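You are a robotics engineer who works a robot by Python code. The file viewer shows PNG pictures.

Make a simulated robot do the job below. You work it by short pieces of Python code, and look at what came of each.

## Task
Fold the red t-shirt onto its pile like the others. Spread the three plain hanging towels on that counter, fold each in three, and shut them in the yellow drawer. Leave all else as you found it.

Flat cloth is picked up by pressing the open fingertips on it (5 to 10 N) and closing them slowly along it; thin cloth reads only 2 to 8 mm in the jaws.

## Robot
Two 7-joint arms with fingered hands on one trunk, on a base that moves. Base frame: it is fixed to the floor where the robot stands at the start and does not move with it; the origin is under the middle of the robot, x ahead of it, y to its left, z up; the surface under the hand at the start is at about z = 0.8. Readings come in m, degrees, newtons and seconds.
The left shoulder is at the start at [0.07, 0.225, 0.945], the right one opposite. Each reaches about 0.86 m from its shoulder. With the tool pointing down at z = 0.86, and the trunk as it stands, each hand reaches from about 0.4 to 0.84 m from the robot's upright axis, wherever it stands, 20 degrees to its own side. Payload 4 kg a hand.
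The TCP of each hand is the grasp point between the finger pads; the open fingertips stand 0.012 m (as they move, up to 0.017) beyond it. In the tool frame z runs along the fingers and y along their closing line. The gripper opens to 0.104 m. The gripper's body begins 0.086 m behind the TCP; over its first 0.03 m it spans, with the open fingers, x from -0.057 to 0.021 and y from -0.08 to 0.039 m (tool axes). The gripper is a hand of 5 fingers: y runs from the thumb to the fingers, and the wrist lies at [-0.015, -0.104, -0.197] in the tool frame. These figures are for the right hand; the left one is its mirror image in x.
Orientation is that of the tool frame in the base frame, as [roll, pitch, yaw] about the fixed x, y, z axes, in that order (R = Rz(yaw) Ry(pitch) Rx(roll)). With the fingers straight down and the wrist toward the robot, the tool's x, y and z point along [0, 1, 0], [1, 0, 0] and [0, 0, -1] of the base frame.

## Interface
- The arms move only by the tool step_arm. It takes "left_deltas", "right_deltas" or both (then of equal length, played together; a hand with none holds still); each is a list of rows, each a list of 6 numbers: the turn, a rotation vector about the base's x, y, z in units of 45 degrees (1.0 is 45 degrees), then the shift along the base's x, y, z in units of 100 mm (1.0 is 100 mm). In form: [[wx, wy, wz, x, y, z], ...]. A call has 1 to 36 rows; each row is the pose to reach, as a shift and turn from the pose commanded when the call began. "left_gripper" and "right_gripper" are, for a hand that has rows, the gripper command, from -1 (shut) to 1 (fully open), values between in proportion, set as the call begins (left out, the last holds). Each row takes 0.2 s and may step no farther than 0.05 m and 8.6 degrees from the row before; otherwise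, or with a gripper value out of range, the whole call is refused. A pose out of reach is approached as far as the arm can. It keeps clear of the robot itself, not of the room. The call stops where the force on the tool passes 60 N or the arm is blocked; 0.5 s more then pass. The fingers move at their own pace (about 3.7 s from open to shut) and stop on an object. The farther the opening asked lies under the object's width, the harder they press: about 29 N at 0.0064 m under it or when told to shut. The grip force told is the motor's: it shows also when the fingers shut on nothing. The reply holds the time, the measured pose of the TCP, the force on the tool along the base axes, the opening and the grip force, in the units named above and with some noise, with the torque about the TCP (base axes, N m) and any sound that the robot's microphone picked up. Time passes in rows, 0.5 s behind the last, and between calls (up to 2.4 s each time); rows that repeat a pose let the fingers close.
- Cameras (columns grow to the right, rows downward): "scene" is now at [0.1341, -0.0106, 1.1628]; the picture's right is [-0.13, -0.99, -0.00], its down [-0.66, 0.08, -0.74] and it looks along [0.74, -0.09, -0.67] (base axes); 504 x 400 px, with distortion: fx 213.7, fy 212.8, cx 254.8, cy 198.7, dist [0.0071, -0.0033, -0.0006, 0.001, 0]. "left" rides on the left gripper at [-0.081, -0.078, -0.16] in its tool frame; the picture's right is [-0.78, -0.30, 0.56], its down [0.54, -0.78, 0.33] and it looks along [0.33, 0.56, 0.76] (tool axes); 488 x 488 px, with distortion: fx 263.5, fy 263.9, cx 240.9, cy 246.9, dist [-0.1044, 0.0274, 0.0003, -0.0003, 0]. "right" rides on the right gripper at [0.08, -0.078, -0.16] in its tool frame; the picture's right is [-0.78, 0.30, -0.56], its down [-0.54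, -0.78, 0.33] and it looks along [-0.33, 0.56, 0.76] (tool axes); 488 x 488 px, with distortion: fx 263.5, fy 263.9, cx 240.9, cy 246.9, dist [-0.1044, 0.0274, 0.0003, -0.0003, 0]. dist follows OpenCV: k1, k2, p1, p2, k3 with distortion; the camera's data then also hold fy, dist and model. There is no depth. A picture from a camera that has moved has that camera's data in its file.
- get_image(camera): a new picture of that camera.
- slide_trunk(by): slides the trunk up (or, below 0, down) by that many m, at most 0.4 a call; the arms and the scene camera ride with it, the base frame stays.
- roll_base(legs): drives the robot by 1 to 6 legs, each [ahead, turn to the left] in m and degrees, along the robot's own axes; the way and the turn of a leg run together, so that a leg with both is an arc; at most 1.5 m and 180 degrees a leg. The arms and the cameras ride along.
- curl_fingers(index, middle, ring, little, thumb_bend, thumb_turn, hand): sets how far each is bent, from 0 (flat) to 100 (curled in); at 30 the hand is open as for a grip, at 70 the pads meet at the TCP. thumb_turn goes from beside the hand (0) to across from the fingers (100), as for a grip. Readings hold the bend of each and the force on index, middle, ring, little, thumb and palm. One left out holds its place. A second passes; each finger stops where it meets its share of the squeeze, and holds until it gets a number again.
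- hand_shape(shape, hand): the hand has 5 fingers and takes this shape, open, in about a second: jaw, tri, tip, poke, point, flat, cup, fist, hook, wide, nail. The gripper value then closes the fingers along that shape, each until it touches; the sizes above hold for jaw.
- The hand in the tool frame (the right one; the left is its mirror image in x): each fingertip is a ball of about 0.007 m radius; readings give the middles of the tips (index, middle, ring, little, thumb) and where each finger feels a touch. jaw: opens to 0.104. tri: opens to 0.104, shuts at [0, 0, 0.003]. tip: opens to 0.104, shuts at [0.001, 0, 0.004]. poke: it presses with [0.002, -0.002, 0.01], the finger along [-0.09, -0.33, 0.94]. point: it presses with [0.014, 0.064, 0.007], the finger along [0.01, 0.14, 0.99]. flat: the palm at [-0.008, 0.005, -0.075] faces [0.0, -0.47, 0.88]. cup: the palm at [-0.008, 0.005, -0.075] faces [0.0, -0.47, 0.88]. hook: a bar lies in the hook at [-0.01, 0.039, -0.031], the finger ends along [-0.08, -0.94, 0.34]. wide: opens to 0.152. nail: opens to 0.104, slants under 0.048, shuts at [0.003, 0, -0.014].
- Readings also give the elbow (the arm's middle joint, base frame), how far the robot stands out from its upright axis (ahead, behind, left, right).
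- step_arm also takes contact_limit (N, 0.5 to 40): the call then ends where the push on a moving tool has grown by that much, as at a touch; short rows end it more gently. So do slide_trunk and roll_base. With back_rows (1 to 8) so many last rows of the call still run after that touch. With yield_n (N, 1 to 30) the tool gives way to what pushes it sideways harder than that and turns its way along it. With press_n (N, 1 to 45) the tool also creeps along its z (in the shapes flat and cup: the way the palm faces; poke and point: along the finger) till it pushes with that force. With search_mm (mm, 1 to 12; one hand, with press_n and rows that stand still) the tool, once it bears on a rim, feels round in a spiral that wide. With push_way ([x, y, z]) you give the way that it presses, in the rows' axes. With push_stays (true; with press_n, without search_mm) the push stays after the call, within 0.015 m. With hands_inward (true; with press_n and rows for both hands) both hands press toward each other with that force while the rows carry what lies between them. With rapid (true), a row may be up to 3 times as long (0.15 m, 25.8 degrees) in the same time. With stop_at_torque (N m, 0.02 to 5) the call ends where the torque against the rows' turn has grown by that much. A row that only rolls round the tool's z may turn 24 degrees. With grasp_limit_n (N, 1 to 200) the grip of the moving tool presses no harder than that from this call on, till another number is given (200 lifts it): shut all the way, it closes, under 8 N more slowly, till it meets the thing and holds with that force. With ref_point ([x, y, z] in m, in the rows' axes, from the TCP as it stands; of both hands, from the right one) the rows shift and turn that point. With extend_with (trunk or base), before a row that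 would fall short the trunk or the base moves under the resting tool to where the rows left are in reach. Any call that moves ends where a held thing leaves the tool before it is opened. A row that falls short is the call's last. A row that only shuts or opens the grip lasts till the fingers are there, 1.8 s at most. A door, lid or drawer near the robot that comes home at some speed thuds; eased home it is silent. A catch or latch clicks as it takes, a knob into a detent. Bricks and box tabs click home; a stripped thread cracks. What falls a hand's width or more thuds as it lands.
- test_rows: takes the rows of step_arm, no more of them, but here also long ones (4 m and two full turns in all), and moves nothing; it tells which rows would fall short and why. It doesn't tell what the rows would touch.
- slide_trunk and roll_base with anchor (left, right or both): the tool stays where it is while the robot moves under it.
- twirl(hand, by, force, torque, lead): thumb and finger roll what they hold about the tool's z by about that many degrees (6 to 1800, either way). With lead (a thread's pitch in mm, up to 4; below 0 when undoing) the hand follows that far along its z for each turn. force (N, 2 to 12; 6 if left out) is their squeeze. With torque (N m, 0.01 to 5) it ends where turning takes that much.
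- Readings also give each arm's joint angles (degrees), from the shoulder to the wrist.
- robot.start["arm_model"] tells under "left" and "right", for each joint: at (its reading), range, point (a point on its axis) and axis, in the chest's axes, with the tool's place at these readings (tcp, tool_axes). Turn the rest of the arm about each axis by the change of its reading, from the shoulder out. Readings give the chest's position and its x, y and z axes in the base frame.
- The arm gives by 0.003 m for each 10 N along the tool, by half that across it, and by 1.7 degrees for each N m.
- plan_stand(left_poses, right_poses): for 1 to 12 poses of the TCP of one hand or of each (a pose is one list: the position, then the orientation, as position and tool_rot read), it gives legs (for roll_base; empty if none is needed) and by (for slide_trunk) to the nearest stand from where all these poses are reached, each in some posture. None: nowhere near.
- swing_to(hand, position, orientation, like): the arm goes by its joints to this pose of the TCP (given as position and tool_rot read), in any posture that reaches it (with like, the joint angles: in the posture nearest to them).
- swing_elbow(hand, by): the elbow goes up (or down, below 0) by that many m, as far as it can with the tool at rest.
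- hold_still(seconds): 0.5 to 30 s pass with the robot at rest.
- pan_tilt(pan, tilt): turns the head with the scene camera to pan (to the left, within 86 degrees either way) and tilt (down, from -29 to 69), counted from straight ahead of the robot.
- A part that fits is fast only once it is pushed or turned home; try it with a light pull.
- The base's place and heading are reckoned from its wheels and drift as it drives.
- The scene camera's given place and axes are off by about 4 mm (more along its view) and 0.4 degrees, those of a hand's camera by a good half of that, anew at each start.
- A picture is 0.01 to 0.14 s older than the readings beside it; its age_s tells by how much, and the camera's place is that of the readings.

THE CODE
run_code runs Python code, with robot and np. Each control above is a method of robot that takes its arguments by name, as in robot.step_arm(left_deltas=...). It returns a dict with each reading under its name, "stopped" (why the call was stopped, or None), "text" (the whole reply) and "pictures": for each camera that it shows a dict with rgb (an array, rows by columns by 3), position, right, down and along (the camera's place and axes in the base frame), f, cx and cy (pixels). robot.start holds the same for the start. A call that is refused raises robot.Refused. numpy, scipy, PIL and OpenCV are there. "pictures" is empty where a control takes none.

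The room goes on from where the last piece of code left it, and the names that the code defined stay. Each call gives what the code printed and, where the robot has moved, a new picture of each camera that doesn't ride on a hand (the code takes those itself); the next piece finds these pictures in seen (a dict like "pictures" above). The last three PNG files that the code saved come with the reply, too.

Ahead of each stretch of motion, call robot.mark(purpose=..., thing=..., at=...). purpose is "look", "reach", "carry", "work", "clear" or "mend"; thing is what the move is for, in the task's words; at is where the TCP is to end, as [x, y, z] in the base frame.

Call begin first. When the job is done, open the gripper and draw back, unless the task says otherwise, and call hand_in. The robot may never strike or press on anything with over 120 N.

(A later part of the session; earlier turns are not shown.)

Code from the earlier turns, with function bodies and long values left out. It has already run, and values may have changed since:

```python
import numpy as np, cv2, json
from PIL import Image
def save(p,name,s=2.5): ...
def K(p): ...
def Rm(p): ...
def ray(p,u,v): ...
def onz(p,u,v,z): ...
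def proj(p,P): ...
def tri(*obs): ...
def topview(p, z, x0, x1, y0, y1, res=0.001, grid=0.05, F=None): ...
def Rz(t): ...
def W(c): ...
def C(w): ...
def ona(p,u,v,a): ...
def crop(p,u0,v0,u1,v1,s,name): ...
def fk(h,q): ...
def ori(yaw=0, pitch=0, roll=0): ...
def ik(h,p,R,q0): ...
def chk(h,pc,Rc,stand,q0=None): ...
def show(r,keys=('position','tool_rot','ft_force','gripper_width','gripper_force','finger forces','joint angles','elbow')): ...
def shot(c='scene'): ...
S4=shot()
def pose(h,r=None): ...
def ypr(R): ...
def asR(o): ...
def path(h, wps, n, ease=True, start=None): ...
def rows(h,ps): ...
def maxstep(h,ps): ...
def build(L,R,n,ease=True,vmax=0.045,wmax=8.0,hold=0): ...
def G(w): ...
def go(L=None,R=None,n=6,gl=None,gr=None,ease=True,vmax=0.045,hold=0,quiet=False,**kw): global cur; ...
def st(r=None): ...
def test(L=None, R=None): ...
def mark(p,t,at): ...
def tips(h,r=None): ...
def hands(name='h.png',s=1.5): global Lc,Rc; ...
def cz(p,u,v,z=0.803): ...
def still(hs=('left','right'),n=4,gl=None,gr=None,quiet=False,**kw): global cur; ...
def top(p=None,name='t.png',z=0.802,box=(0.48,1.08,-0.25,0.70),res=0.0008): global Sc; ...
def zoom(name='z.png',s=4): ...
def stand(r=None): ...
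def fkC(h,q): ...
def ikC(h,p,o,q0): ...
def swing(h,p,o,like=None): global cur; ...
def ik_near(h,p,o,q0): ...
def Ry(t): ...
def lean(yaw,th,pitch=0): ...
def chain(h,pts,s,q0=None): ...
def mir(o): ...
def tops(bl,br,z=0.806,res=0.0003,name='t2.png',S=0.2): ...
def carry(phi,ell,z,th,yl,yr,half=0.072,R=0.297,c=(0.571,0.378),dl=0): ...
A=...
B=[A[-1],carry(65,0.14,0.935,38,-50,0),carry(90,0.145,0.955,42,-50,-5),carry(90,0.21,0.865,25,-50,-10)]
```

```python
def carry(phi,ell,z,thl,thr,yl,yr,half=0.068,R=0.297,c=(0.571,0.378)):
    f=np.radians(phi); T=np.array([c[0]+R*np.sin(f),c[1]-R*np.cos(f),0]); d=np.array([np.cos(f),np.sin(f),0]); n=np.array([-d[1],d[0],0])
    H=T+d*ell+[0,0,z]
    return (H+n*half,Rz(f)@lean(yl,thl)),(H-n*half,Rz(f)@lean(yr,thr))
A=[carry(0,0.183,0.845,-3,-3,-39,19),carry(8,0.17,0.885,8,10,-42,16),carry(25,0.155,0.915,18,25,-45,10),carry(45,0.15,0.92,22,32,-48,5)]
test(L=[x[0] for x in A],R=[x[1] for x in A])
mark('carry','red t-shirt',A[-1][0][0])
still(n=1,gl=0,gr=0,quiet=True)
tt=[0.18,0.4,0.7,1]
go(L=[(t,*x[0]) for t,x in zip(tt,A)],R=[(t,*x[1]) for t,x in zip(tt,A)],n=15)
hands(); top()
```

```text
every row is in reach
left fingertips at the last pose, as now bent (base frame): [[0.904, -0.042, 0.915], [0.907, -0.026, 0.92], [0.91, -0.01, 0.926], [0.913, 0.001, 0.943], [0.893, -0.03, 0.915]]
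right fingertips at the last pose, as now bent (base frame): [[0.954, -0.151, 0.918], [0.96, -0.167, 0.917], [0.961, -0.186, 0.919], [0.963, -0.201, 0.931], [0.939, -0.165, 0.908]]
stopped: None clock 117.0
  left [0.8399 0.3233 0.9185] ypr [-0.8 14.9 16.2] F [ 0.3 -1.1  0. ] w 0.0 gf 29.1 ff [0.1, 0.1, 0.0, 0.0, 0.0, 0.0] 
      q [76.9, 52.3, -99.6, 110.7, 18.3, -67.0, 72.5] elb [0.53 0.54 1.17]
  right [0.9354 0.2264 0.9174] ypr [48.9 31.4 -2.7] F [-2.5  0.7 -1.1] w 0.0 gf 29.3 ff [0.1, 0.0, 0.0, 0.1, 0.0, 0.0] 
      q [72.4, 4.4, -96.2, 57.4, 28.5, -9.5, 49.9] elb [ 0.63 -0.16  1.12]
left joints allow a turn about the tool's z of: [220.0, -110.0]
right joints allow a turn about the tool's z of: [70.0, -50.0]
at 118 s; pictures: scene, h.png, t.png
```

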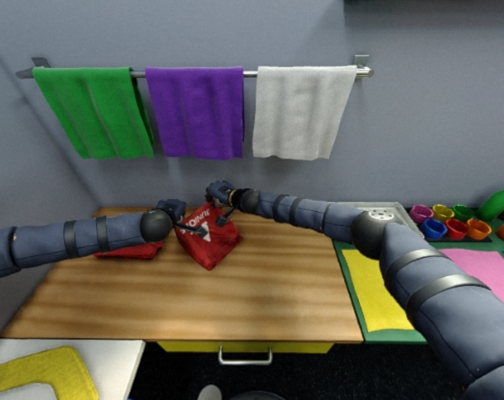

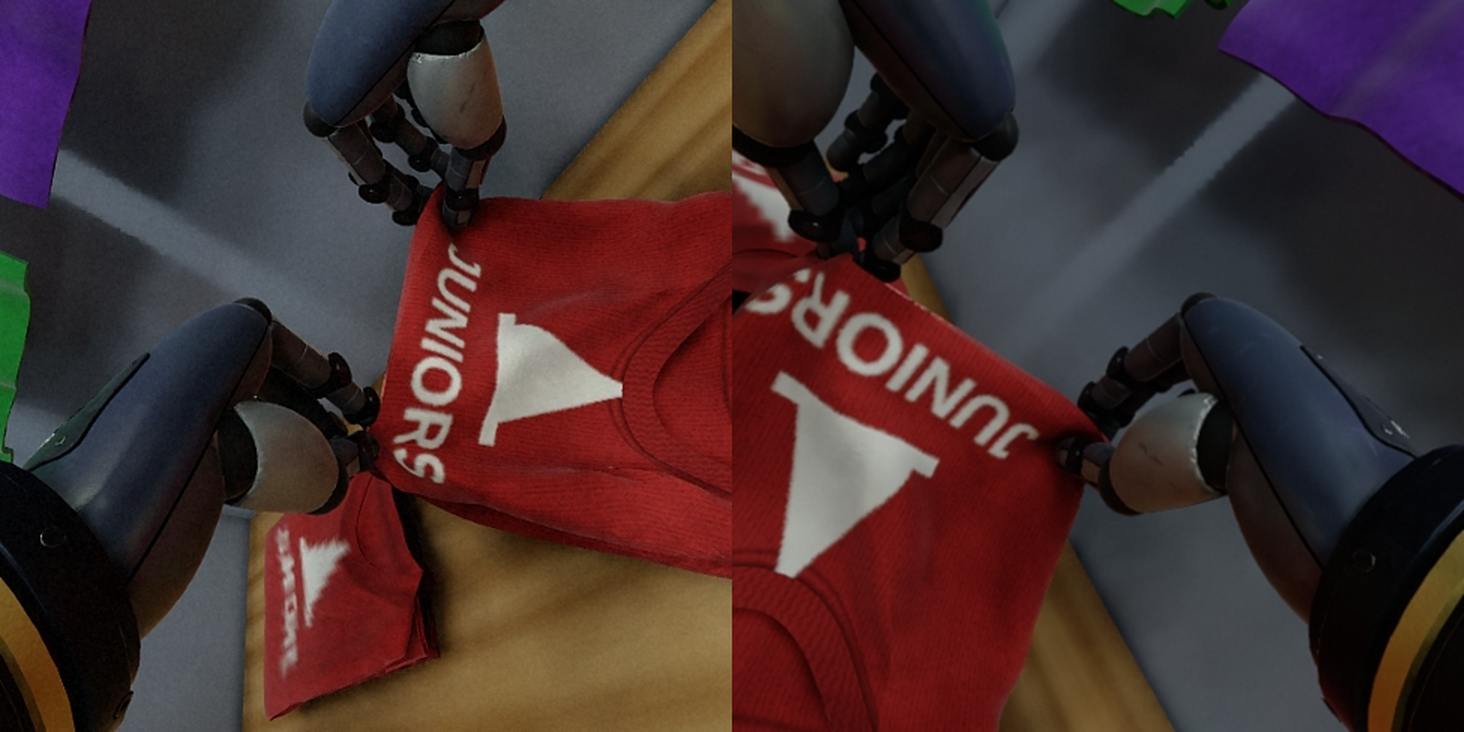

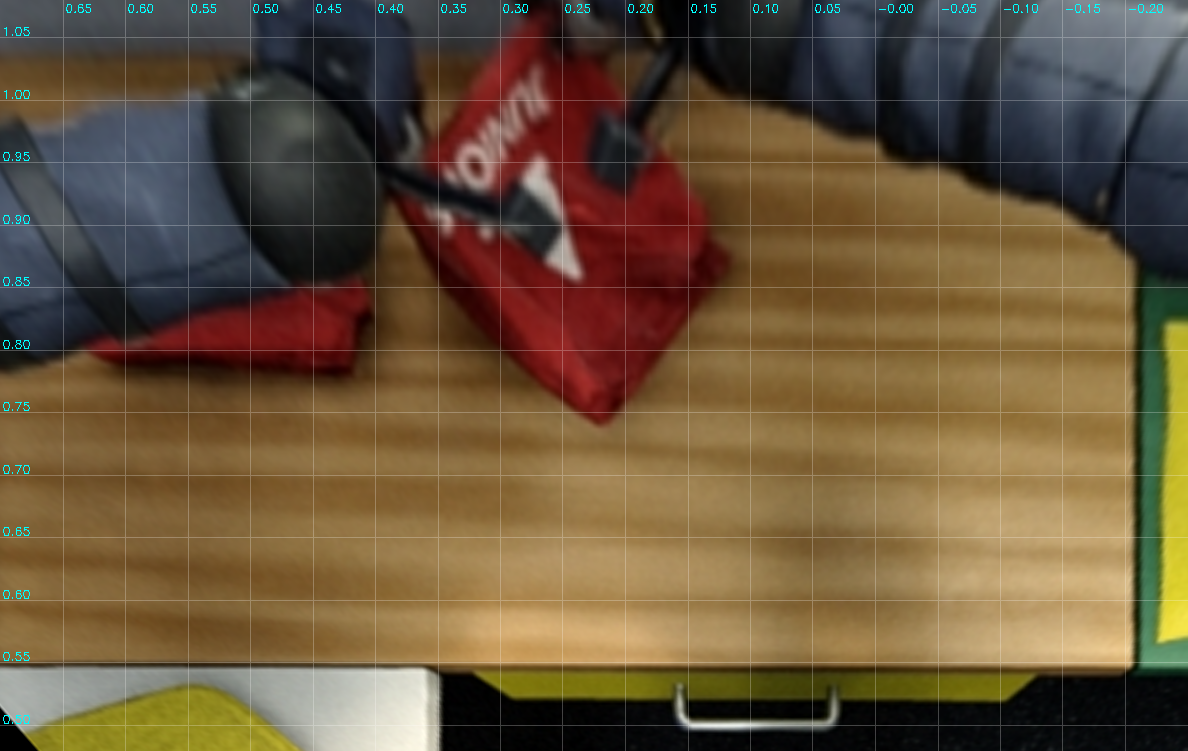

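```python
cur=robot.roll_base(legs=[[0.035,0],[0.0,48]],anchor='both'); st(); print(stand())
cur=robot.slide_trunk(by=-0.09,anchor='both'); st(); print(stand())
hands(); top()
```

```text
stopped: None clock 126.3
  left [0.8375 0.3281 0.9192] ypr [-0.2 15.1 16.1] F [2.8 1.8 2.9] w 0.0 gf 29.1 ff [0.0, 0.0, 0.0, 0.1, 0.0, 0.1] 
      q [77.2, -10.4, -100.5, 70.6, 29.1, -48.4, 51.7] elb [0.42 0.45 1.15]
  right [0.9338 0.2321 0.9174] ypr [49.6 31.5 -2.6] F [-2.8  1.1 -2.3] w 0.0 gf 28.8 ff [0.0, 0.1, 0.0, 0.1, 0.1, 0.0] 
      q [25.6, 78.4, -54.8, 113.1, -15.6, -32.8, 93.7] elb [ 0.77 -0.2   1.15]
(np.float64(0.2816637173795483), np.float64(0.06958620777089328), np.float64(48.693891509149154), np.float64(1.221))
stopped: None clock 128.5
  left [0.8372 0.3276 0.9192] ypr [-0.1 15.1 16.1] F [ 1.6 -1.   3.4] w 0.0 gf 28.8 ff [0.0, 0.0, 0.0, 0.0, 0.0, 0.0] 
      q [86.3, -9.1, -95.0, 75.9, 39.3, -54.2, 46.9] elb [0.43 0.47 1.11]
  right [0.9333 0.2317 0.9171] ypr [49.6 31.5 -2.6] F [-2.   0.3 -1.7] w 0.0 gf 28.6 ff [0.1, 0.1, 0.0, 0.0, 0.1, 0.0] 
      q [33.6, 85.7, -51.0, 120.9, 6.9, -34.8, 78.7] elb [ 0.76 -0.22  1.1 ]
(np.float64(0.2815324096546637), np.float64(0.06963872711385972), np.float64(48.6682718662959), np.float64(1.1316))
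at 130 s; pictures: scene, h.png, t.png
```

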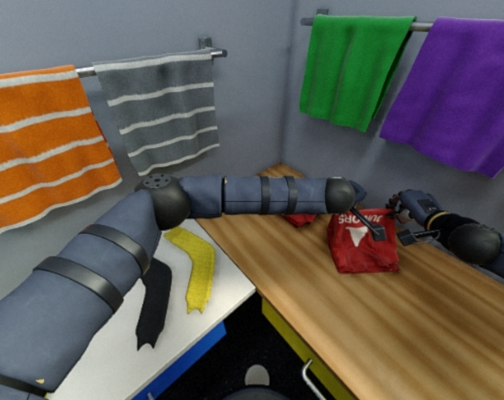

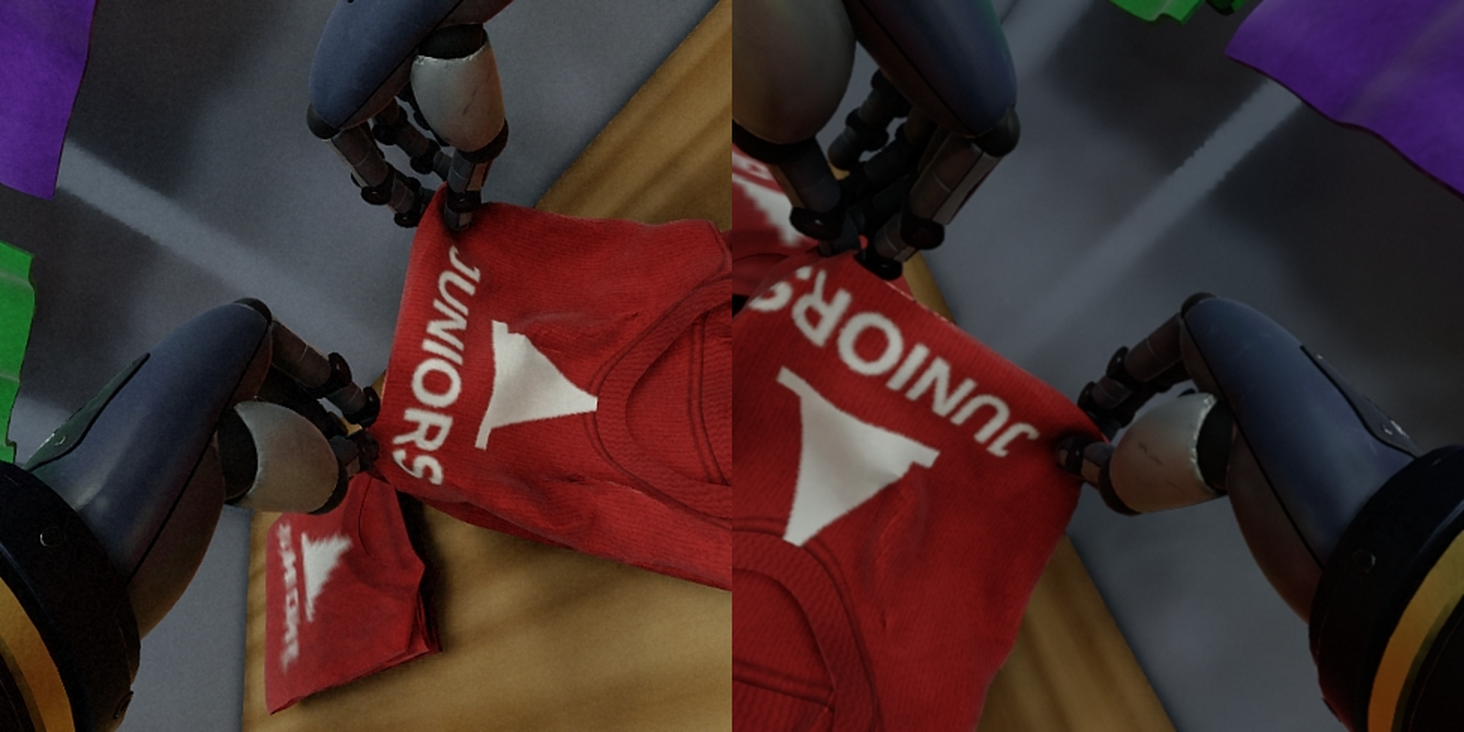

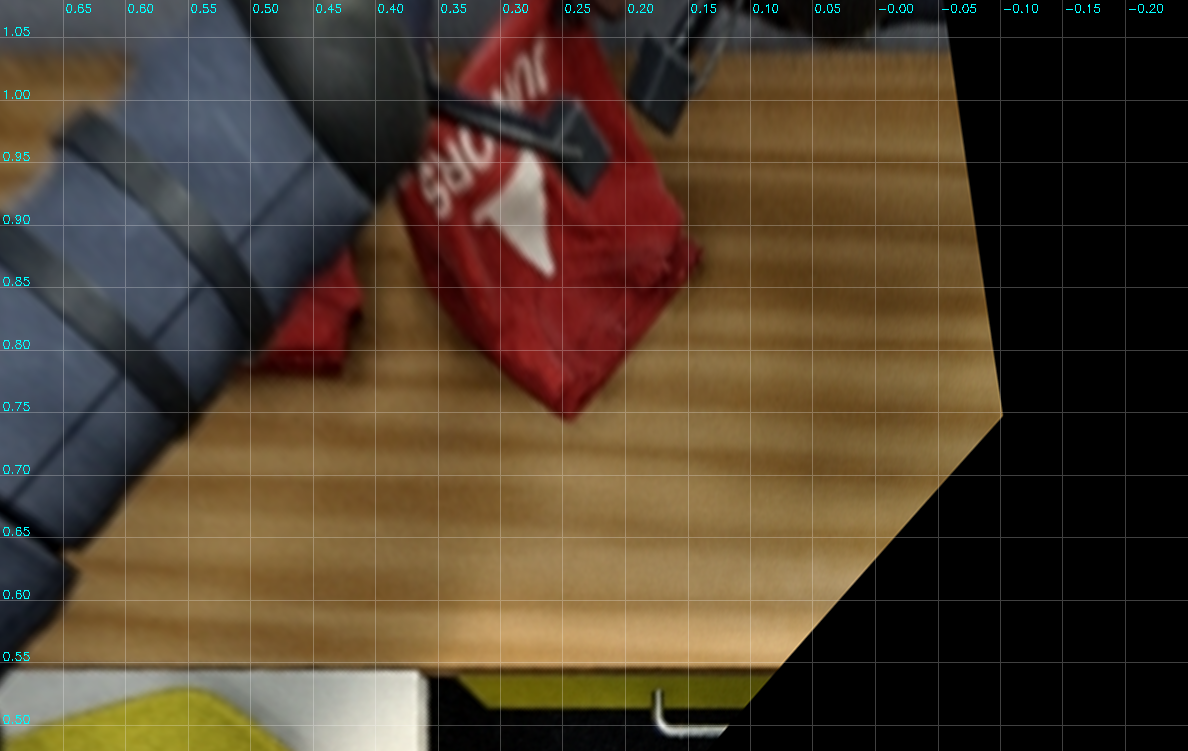

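```python
top(Lc,z=0.835,box=(0.72,1.05,0.30,0.70),res=0.0004,name='t2.png')
a=topview(S4,0.802,0.45,0.65,0.1,0.5,F=W,res=0.0004,grid=0.02); b=topview(Sc,0.802,0.45,0.65,0.1,0.5,F=W,res=0.0004,grid=0.02)
Image.fromarray(np.vstack([a,b])).save('t3.png')
```

```text
at 130 s; pictures: t2.png, t3.png
```

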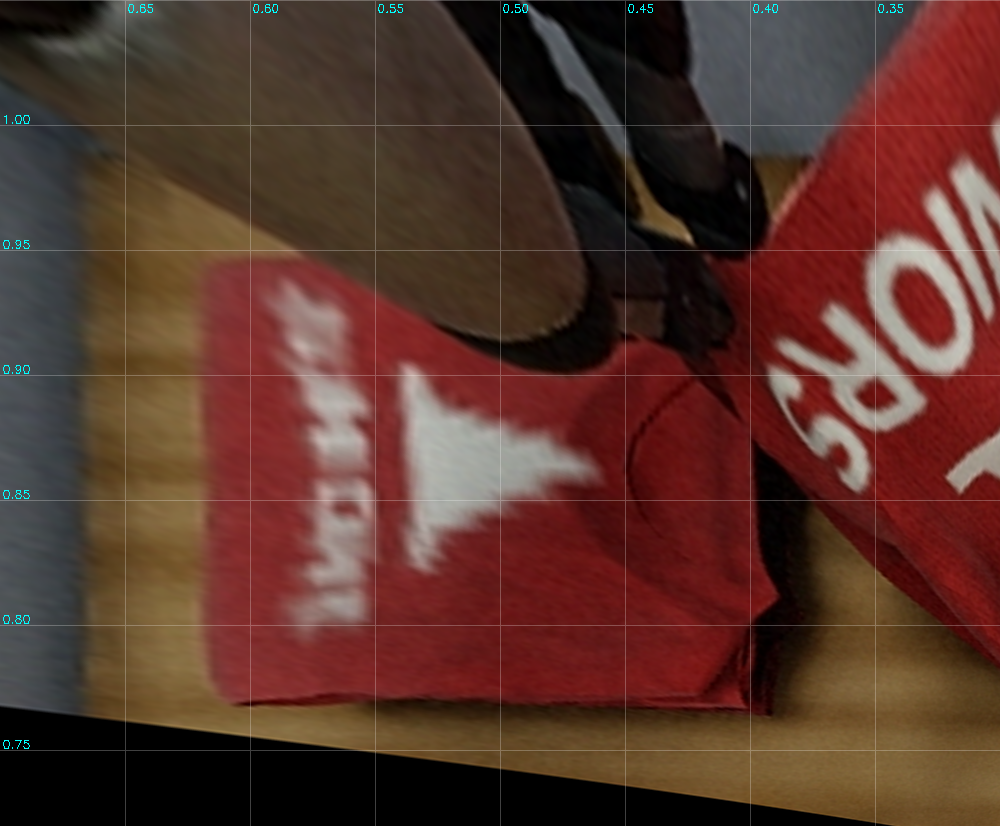

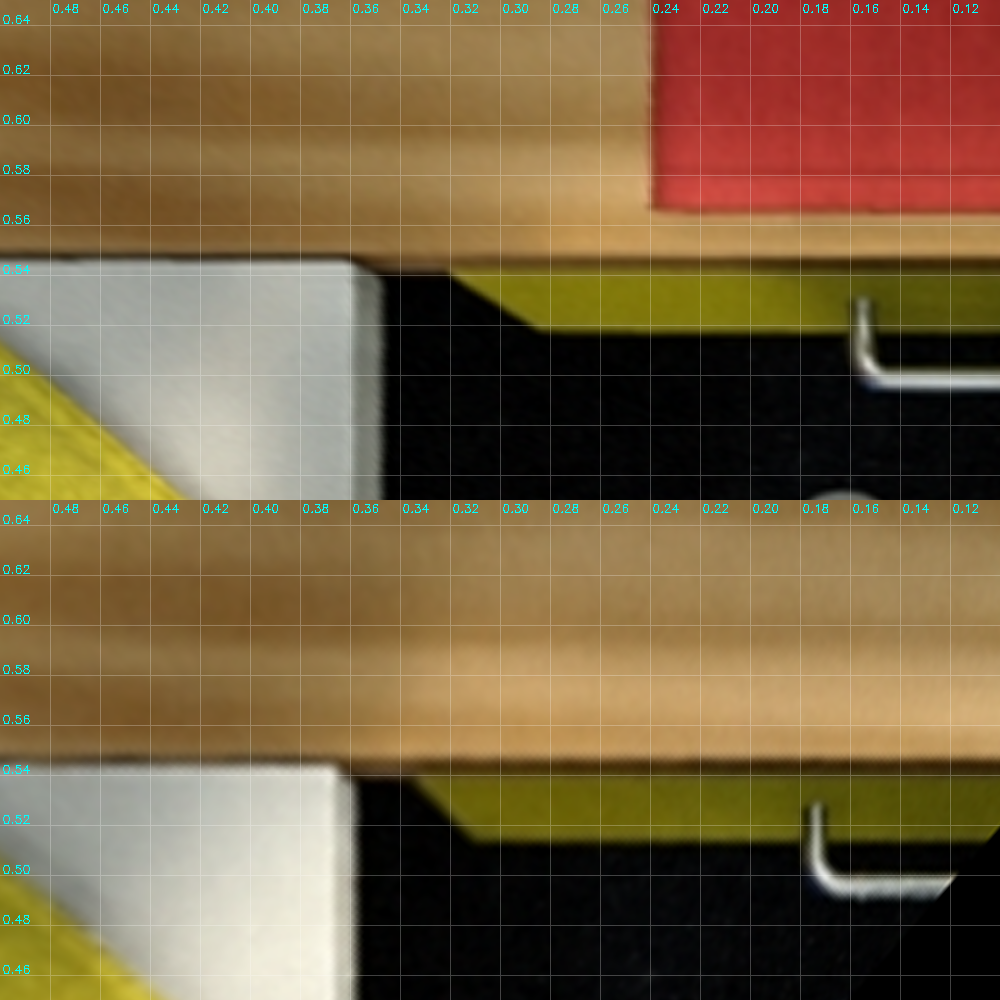

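```python
def pair(H,phi,thl,thr,yl,yr,half=0.068):
    f=np.radians(phi); n=np.array([-np.sin(f),np.cos(f),0]); H=np.array(H,float)
    return (H+n*half,Rz(f)@lean(yl,thl)),(H-n*half,Rz(f)@lean(yr,thr))
B=[pair((0.892,0.345,0.935),66,24,36,-48,0),pair((0.876,0.42,0.952),85,24,40,-48,-5),pair((0.863,0.49,0.955),90,24,40,-48,-8)]
E=[pair((0.863,0.555,0.915),90,20,32,-48,-10),pair((0.863,0.595,0.865),90,15,24,-48,-12)]
test(L=[x[0] for x in B+E],R=[x[1] for x in B+E])
mark('carry','red t-shirt',E[-1][0][0])
def go2(S,tt=None,**kw):
    tt=tt or [(i+1)/len(S) for i in range(len(S))]
    return go(L=[(t,*x[0]) for t,x in zip(tt,S)],R=[(t,*x[1]) for t,x in zip(tt,S)],**kw)
go2(B,n=12)
hands(); top(z=0.82,box=(0.65,1.05,0.15,0.72),res=0.0005)
```

```text
every row is in reach
left fingertips at the last pose, as now bent (base frame): [[0.976, 0.23, 0.86], [0.961, 0.247, 0.866], [0.956, 0.26, 0.87], [0.952, 0.272, 0.885], [0.966, 0.236, 0.866]]
right fingertips at the last pose, as now bent (base frame): [[1.092, 0.192, 0.865], [1.102, 0.183, 0.863], [1.114, 0.165, 0.862], [1.125, 0.153, 0.874], [1.084, 0.177, 0.86]]
stopped: None clock 132.7
  left [0.7951 0.4908 0.9548] ypr [44.4 16.3 17.7] F [3.5 2.9 0.8] w 0.0 gf 28.4 ff [0.1, 0.0, 0.1, 0.0, 0.1, 0.0] 
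      q [87.0, -7.4, -89.4, 66.8, 31.7, -83.9, 64.3] elb [0.42 0.47 1.11]
  right [0.9315 0.49   0.955 ] ypr [83.9 39.8  4.8] F [-1.6  0.7  0.1] w 0.0 gf 28.9 ff [0.0, 0.1, 0.0, 0.0, 0.0, 0.0] 
      q [100.3, 43.1, -126.6, 72.1, 57.7, 17.6, 50.3] elb [0.82 0.02 1.16]
left joints allow a turn about the tool's z of: [100.0, -30.0]
right joints allow a turn about the tool's z of: [10.0, -60.0]
at 133 s; pictures: scene, h.png, t.png
```

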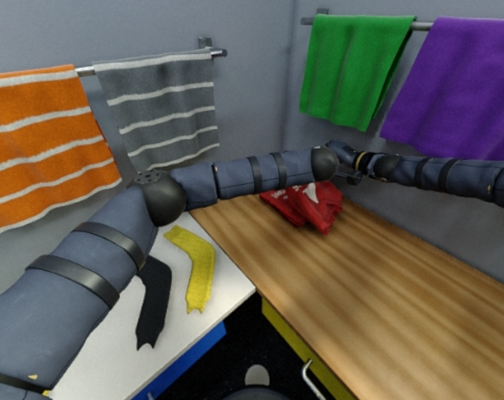

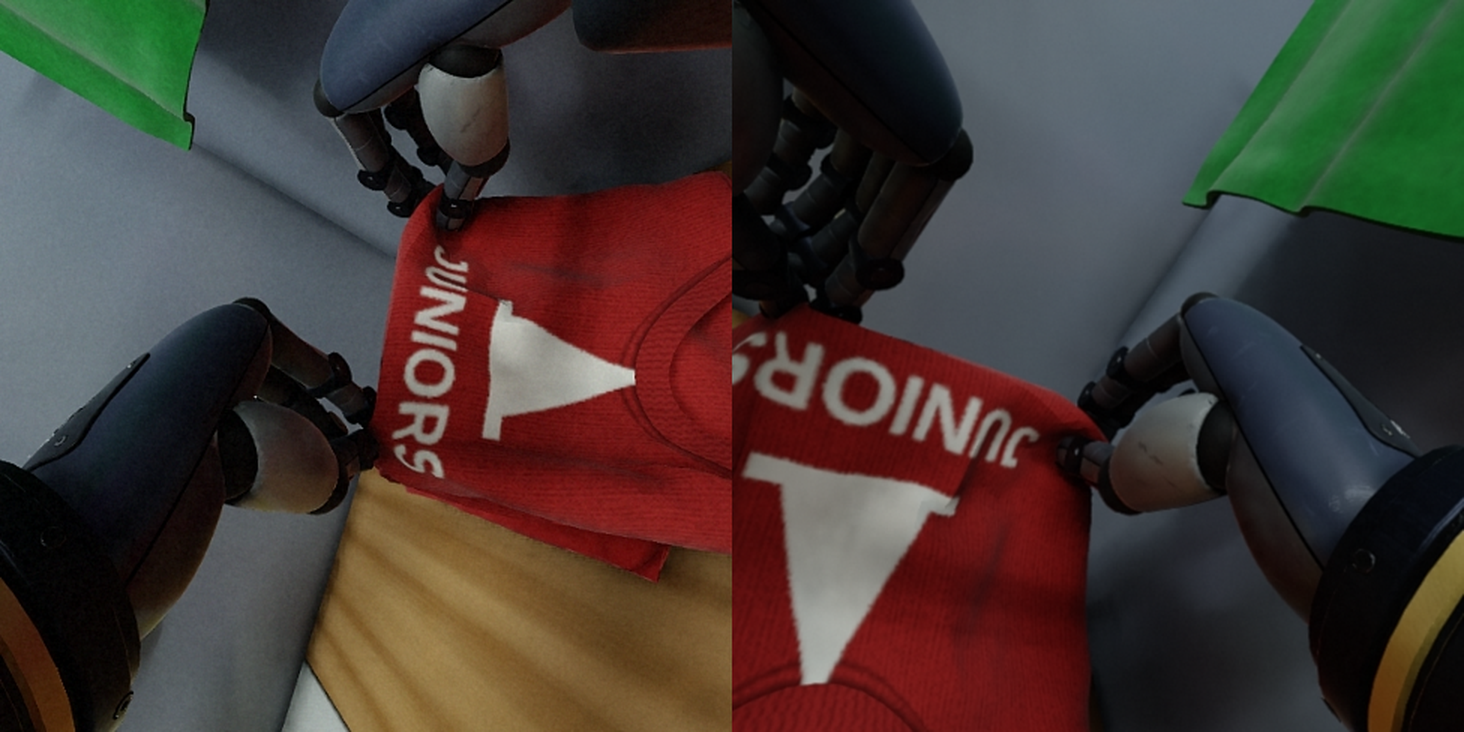

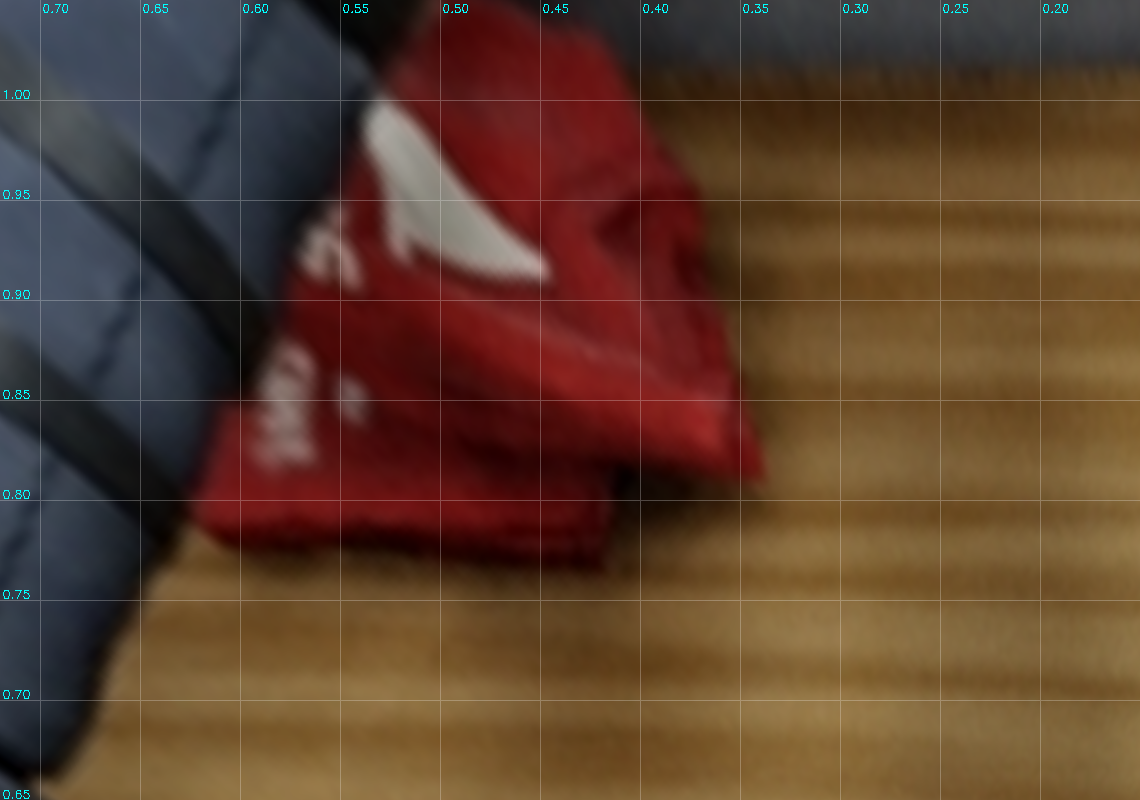

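```python
E=[pair((0.857,0.532,0.95),90,23,38,-48,-9),pair((0.859,0.568,0.915),90,18,32,-48,-10),pair((0.863,0.597,0.868),90,12,22,-48,-12)]
go2(E,n=10)
hands(); top(z=0.84,box=(0.65,1.05,0.15,0.72),res=0.0005)
```

```text
stopped: None clock 135.8
  left [0.7955 0.5967 0.8683] ypr [42.7  8.3  8.8] F [2.4 0.3 3. ] w 0.0 gf 29.1 ff [0.0, 0.1, 0.1, 0.0, 0.0, 0.1] 
      q [79.3, -2.4, -85.5, 48.8, 37.7, -62.3, 53.1] elb [0.4  0.49 1.07]
  right [0.9305 0.5972 0.8687] ypr [78.7 21.4  4.7] F [-2.3 -0.4 -0.2] w 0.0 gf 29.0 ff [0.0, 0.0, 0.0, 0.1, 0.1, 0.0] 
      q [89.5, 8.7, -147.0, 25.0, 26.0, 26.4, 111.5] elb [0.74 0.19 1.11]
left joints allow a turn about the tool's z of: [60.0, -30.0]
right joints allow a turn about the tool's z of: [10.0, 0.0]
at 137 s; pictures: scene, h.png, t.png
```

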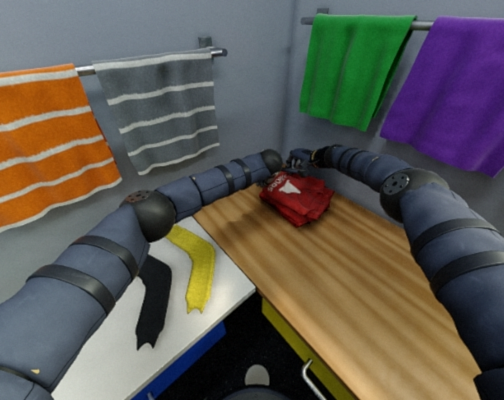

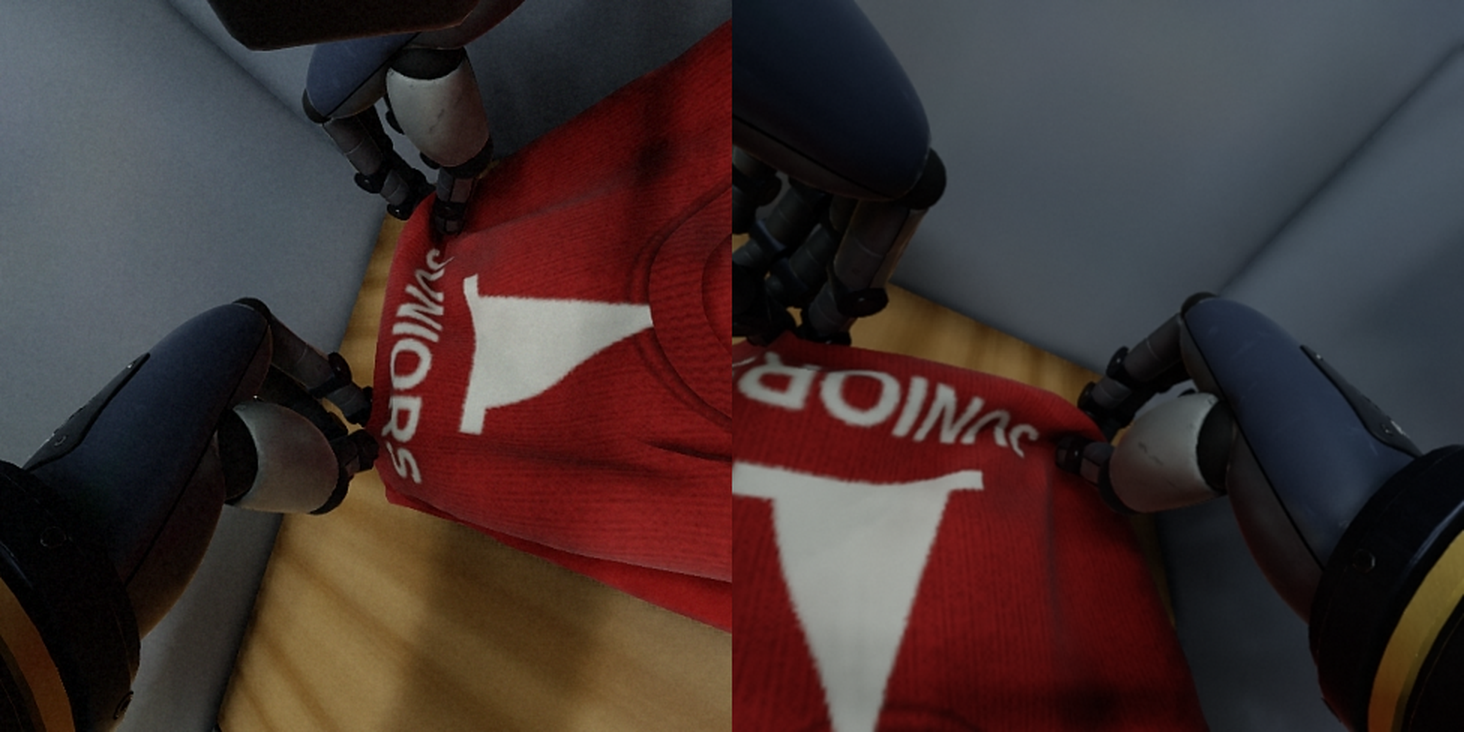

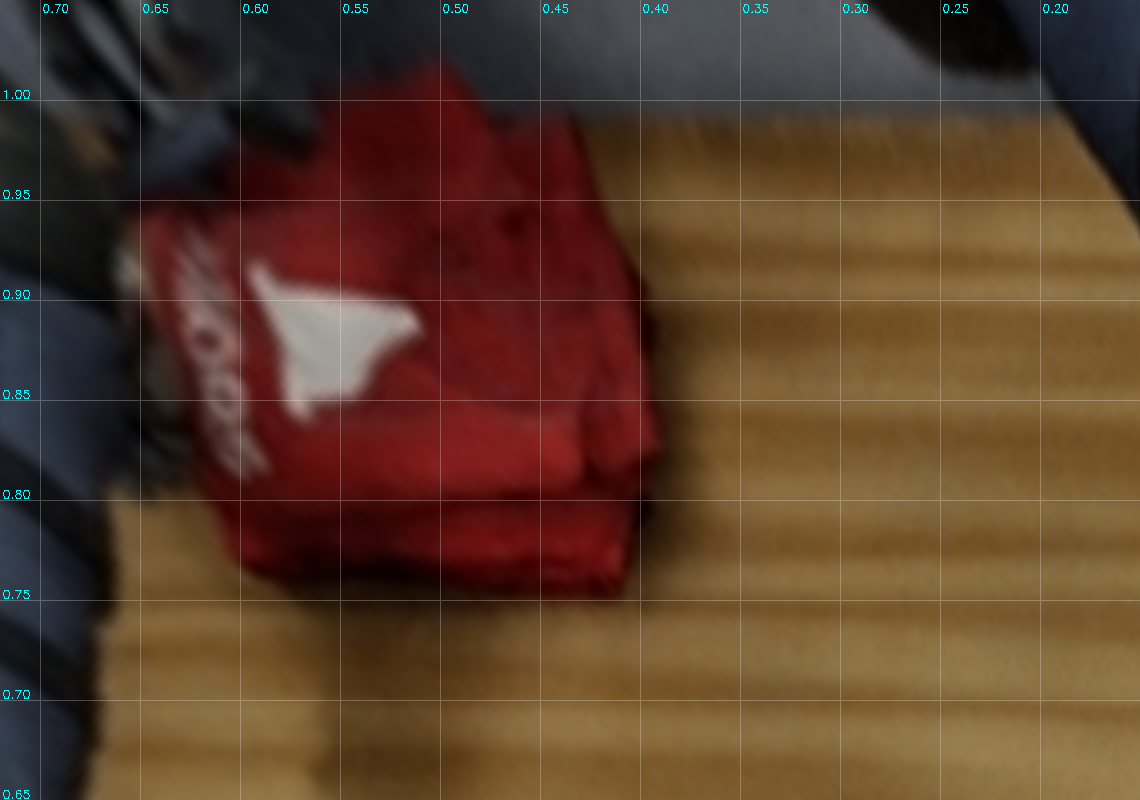

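```python
crop(Sc,250,160,345,235,12,'c1.png')
for nm,a,b in [('base L',(461,432),(732,480)),('base R',(470,277),(982,478))]:
    X,e=tri((Lc,a[0]/1.5,a[1]/1.5),(Rc,(b[0]-732)/1.5,b[1]/1.5)); print(nm,C(X),e)
for z in (0.85,0.86,0.87): print(z,cz(Lc,652/1.5,318/1.5,z),cz(Sc,300,192.5,z))
top(Lc,z=0.85,box=(0.72,1.05,0.35,0.70),res=0.0004,name='t2.png')
```

```text
base L [0.8091 0.5427 0.8709] [0.0014, 0.0014]
base R [0.8804 0.5626 0.8695] [0.0008, 0.0008]
0.85 [0.8656 0.4902 0.85  ] [0.88   0.5035 0.85  ]
0.86 [0.8605 0.4877 0.86  ] [0.8697 0.4968 0.86  ]
0.87 [0.8555 0.4852 0.87  ] [0.8595 0.4901 0.87  ]
at 137 s; pictures: c1.png, t2.png
```

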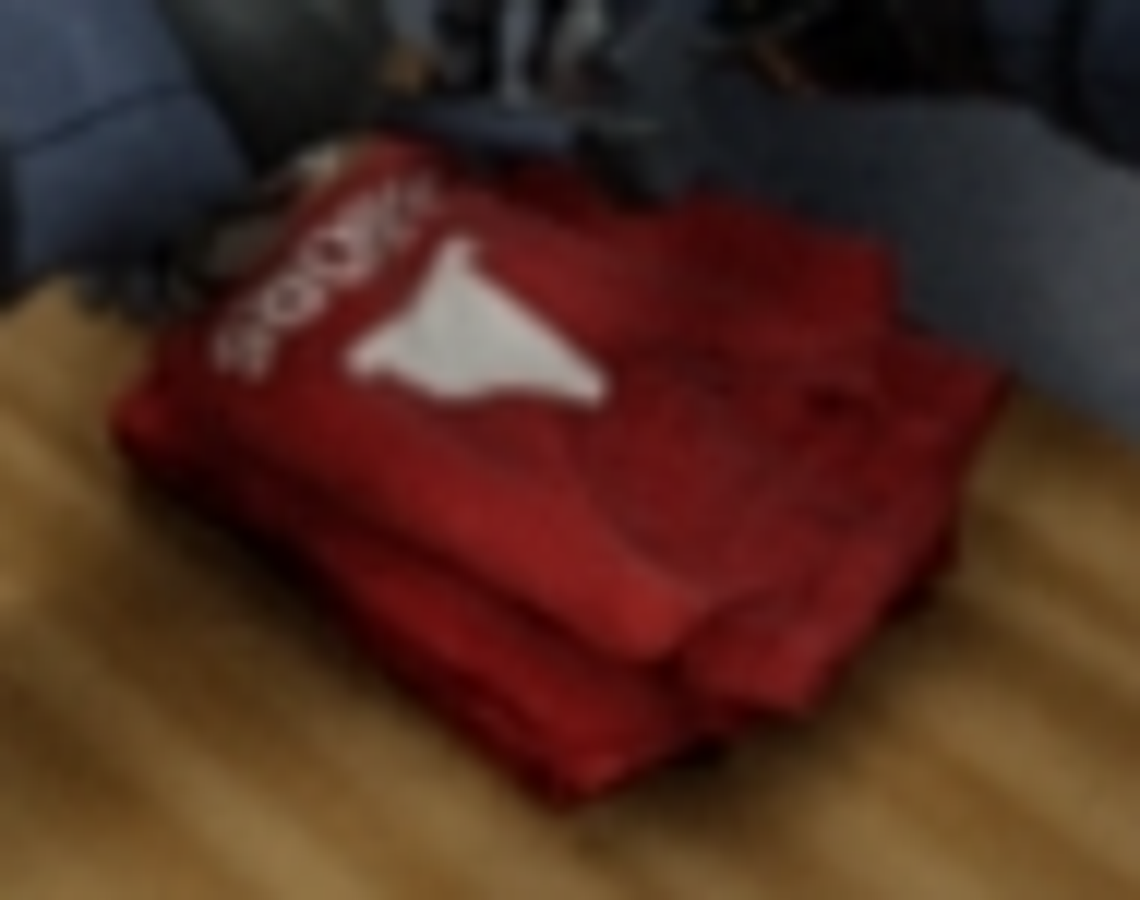

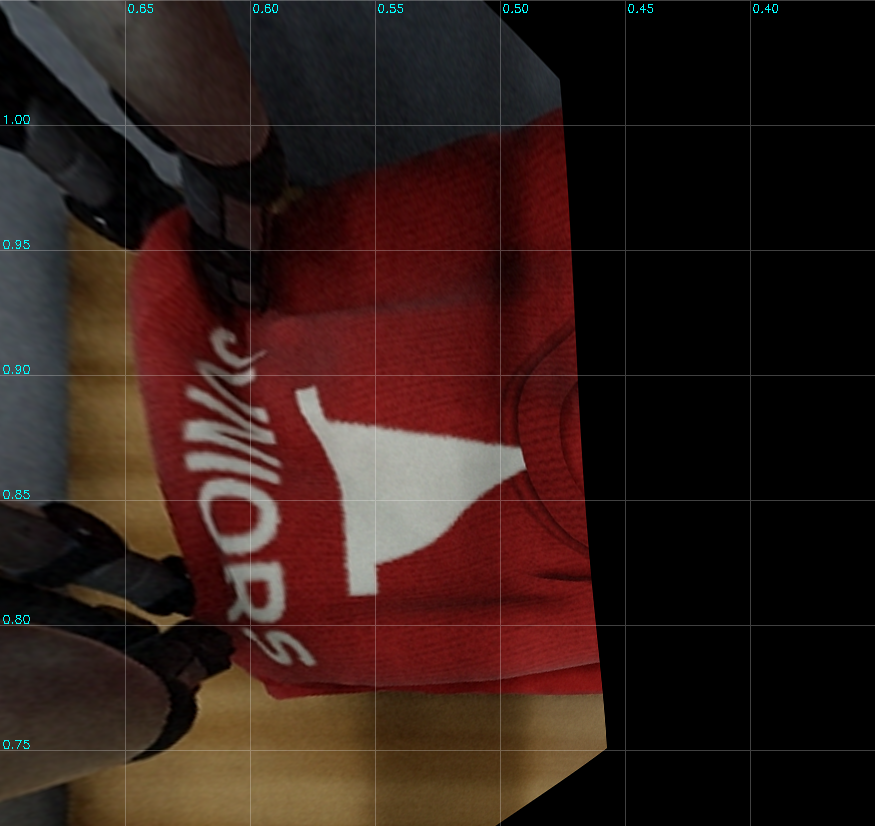

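```python
go(L=[(1,(0.799,0.610,0.864),None)],R=[(1,(0.934,0.586,0.864),None)],n=4,quiet=True)
mark('clear','red t-shirt',[0.78,0.60,0.93])
go(L=[(0.5,(0.802,0.620,0.868),None),(1,(0.80,0.635,0.895),None)],R=[(0.5,(0.934,0.598,0.868),None),(1,(0.925,0.612,0.895),None)],n=6,gl=0.028,gr=0.028,ease=False)
go(L=[(1,(0.72,0.55,0.96),(30,15))],R=[(0.4,(0.90,0.54,0.935),None),(1,(0.85,0.37,0.95),(70,25))],n=8)
hands(); top(z=0.86,box=(0.65,1.05,0.15,0.72),res=0.0005)
```

```text
stopped: None clock 143.5
  left [0.8007 0.6348 0.8948] ypr [42.7  8.3  8.9] F [0.9 0.1 2.9] w 0.0277 gf 0.1 ff [0.0, 0.1, 0.1, 0.0, 0.0, 0.0] 
      q [81.6, -4.2, -82.3, 39.2, 41.3, -58.8, 44.4] elb [0.41 0.49 1.09]
  right [0.9248 0.6123 0.8944] ypr [78.7 21.4  4.8] F [-0.1  0.2 -1.7] w 0.0284 gf 0.0 ff [0.0, 0.0, 0.0, 0.0, 0.0, 0.1] 
      q [88.7, 8.6, -132.1, 22.0, 0.7, 27.5, 124.5] elb [0.74 0.2  1.11]
left joints allow a turn about the tool's z of: [40.0, -30.0]
right joints allow a turn about the tool's z of: [10.0, 0.0]
stopped: None clock 146.4
  left [0.7189 0.55   0.9609] ypr [30.2 15.1  0. ] F [ 2.7 -0.9  2.8] w 0.0277 gf 0.1 ff [0.0, 0.0, 0.2, 0.0, 0.0, 0.1] 
      q [82.0, 22.2, -80.3, 92.1, 40.5, -64.8, 57.7] elb [0.28 0.57 1.09]
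  right [0.8504 0.369  0.9501] ypr [69.9 25.1 -0.2] F [-0.3  0.7 -0.3] w 0.0284 gf 0.1 ff [0.1, 0.0, 0.0, 0.1, 0.0, 0.0] 
      q [127.5, 54.7, -147.1, 114.2, 10.4, -21.8, 102.2] elb [ 0.81 -0.07  1.24]
left joints allow a turn about the tool's z of: [120.0, -120.0]
right joints allow a turn about the tool's z of: [130.0, -360.0]
at 146 s; pictures: scene, h.png, t.png
```

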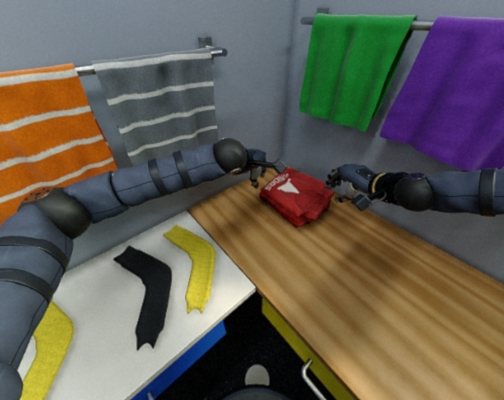

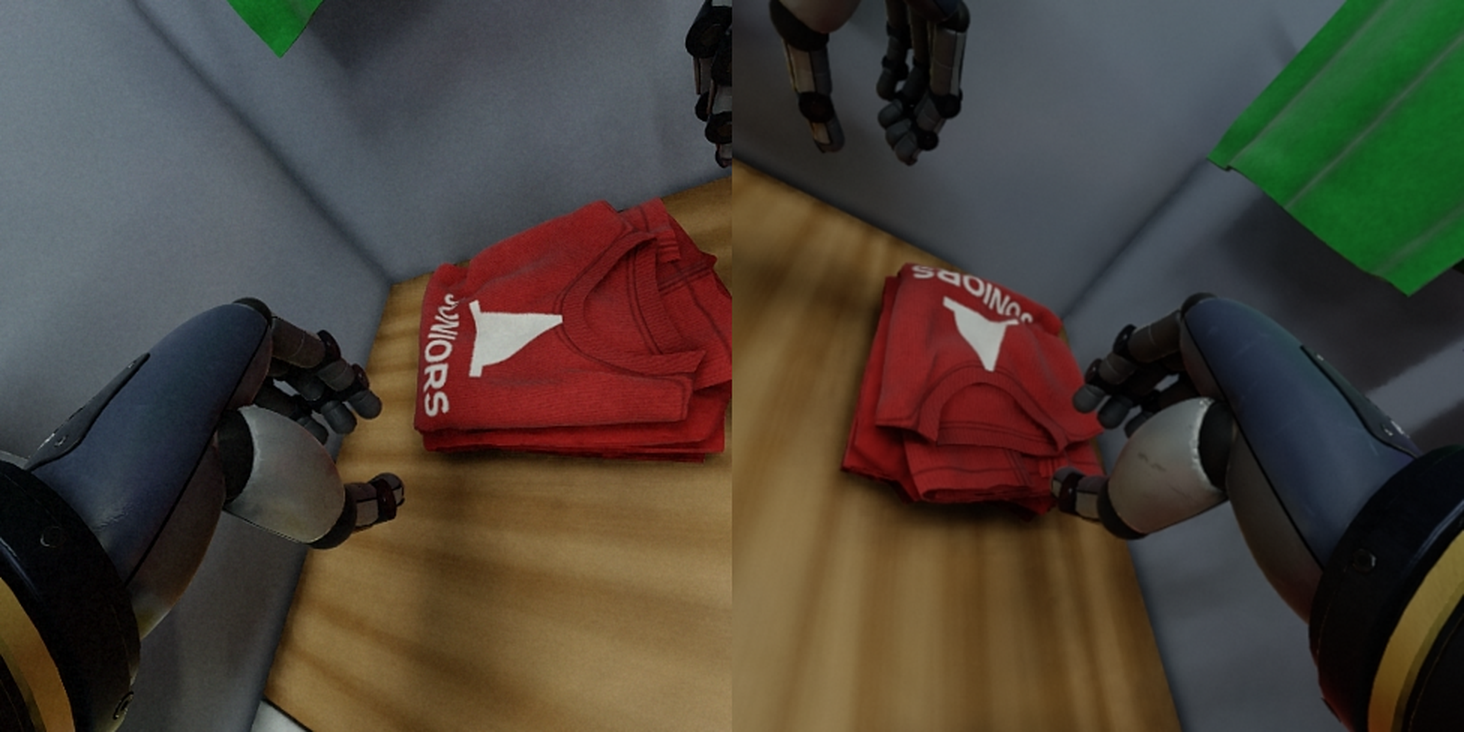

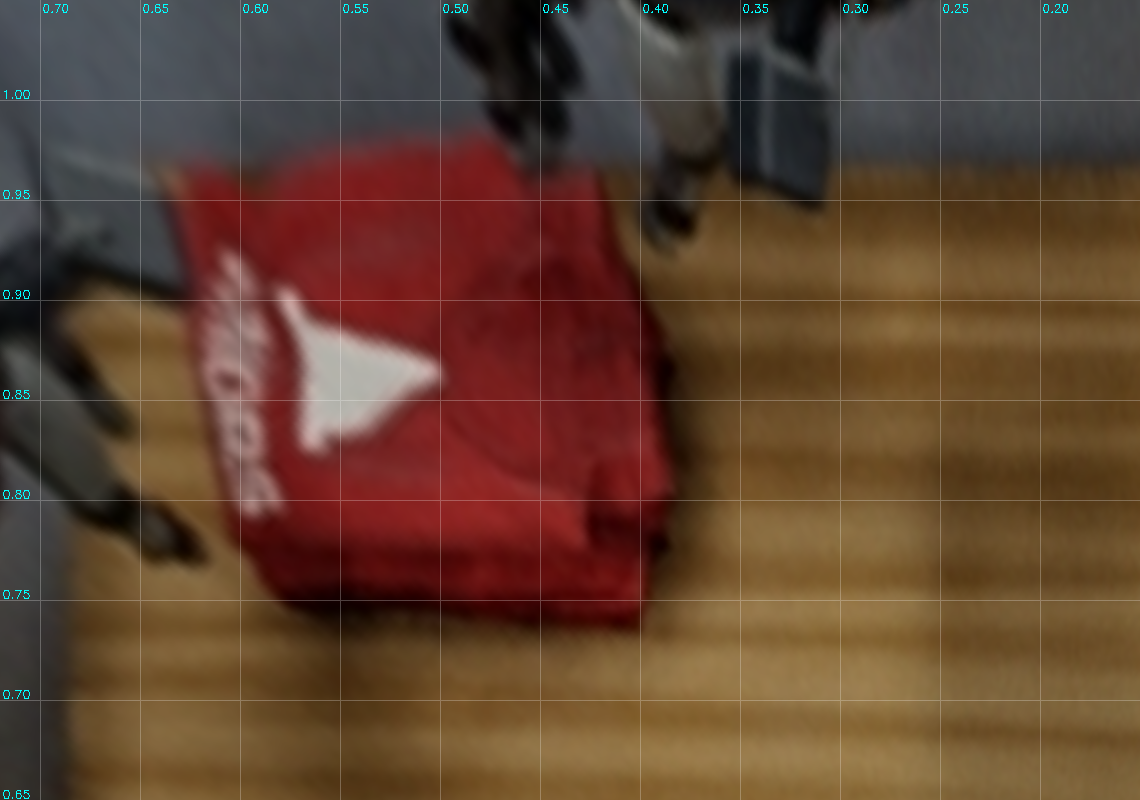

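```python
a=Lc['rgb'][110:320,260:488]; b=Rc['rgb'][150:360,55:283]
save(np.hstack([a,b]),'c1.png',3.2)
def T2(a,b,s=1.5,off=732):
    X,e=tri((Lc,a[0]/s,a[1]/s),(Rc,(b[0]-off)/s,b[1]/s)); return C(X).round(3),e
print('cone tip',T2((562,318),(990,370))); print('near shoulder',T2((688,418),(877,421))); print('near neck',T2((703,352),(936,441)));print('far neck',T2((655,235),(1062,452)))
print('near fold corner',T2((416,428),(903,266))); print('base near',T2((472,376),(945,300)))
a=topview(Lc,0.862,0.72,1.02,0.35,0.68,F=W,res=0.0005); b=topview(Rc,0.862,0.72,1.02,0.35,0.68,F=W,res=0.0005)
Image.fromarray(np.hstack([a,b])).save('t2.png')
```

```text
cone tip (array([0.851, 0.489, 0.871]), [0.0006, 0.0006])
near shoulder (array([0.777, 0.425, 0.858]), [0.0014, 0.0014])
near neck (array([0.81 , 0.413, 0.868]), [0.0006, 0.0006])
far neck (array([0.909, 0.426, 0.87 ]), [0.0005, 0.0005])
near fold corner (array([0.779, 0.604, 0.855]), [0.0005, 0.0005])
base near (array([0.811, 0.551, 0.873]), [0.0006, 0.0006])
at 146 s; pictures: c1.png, t2.png
```

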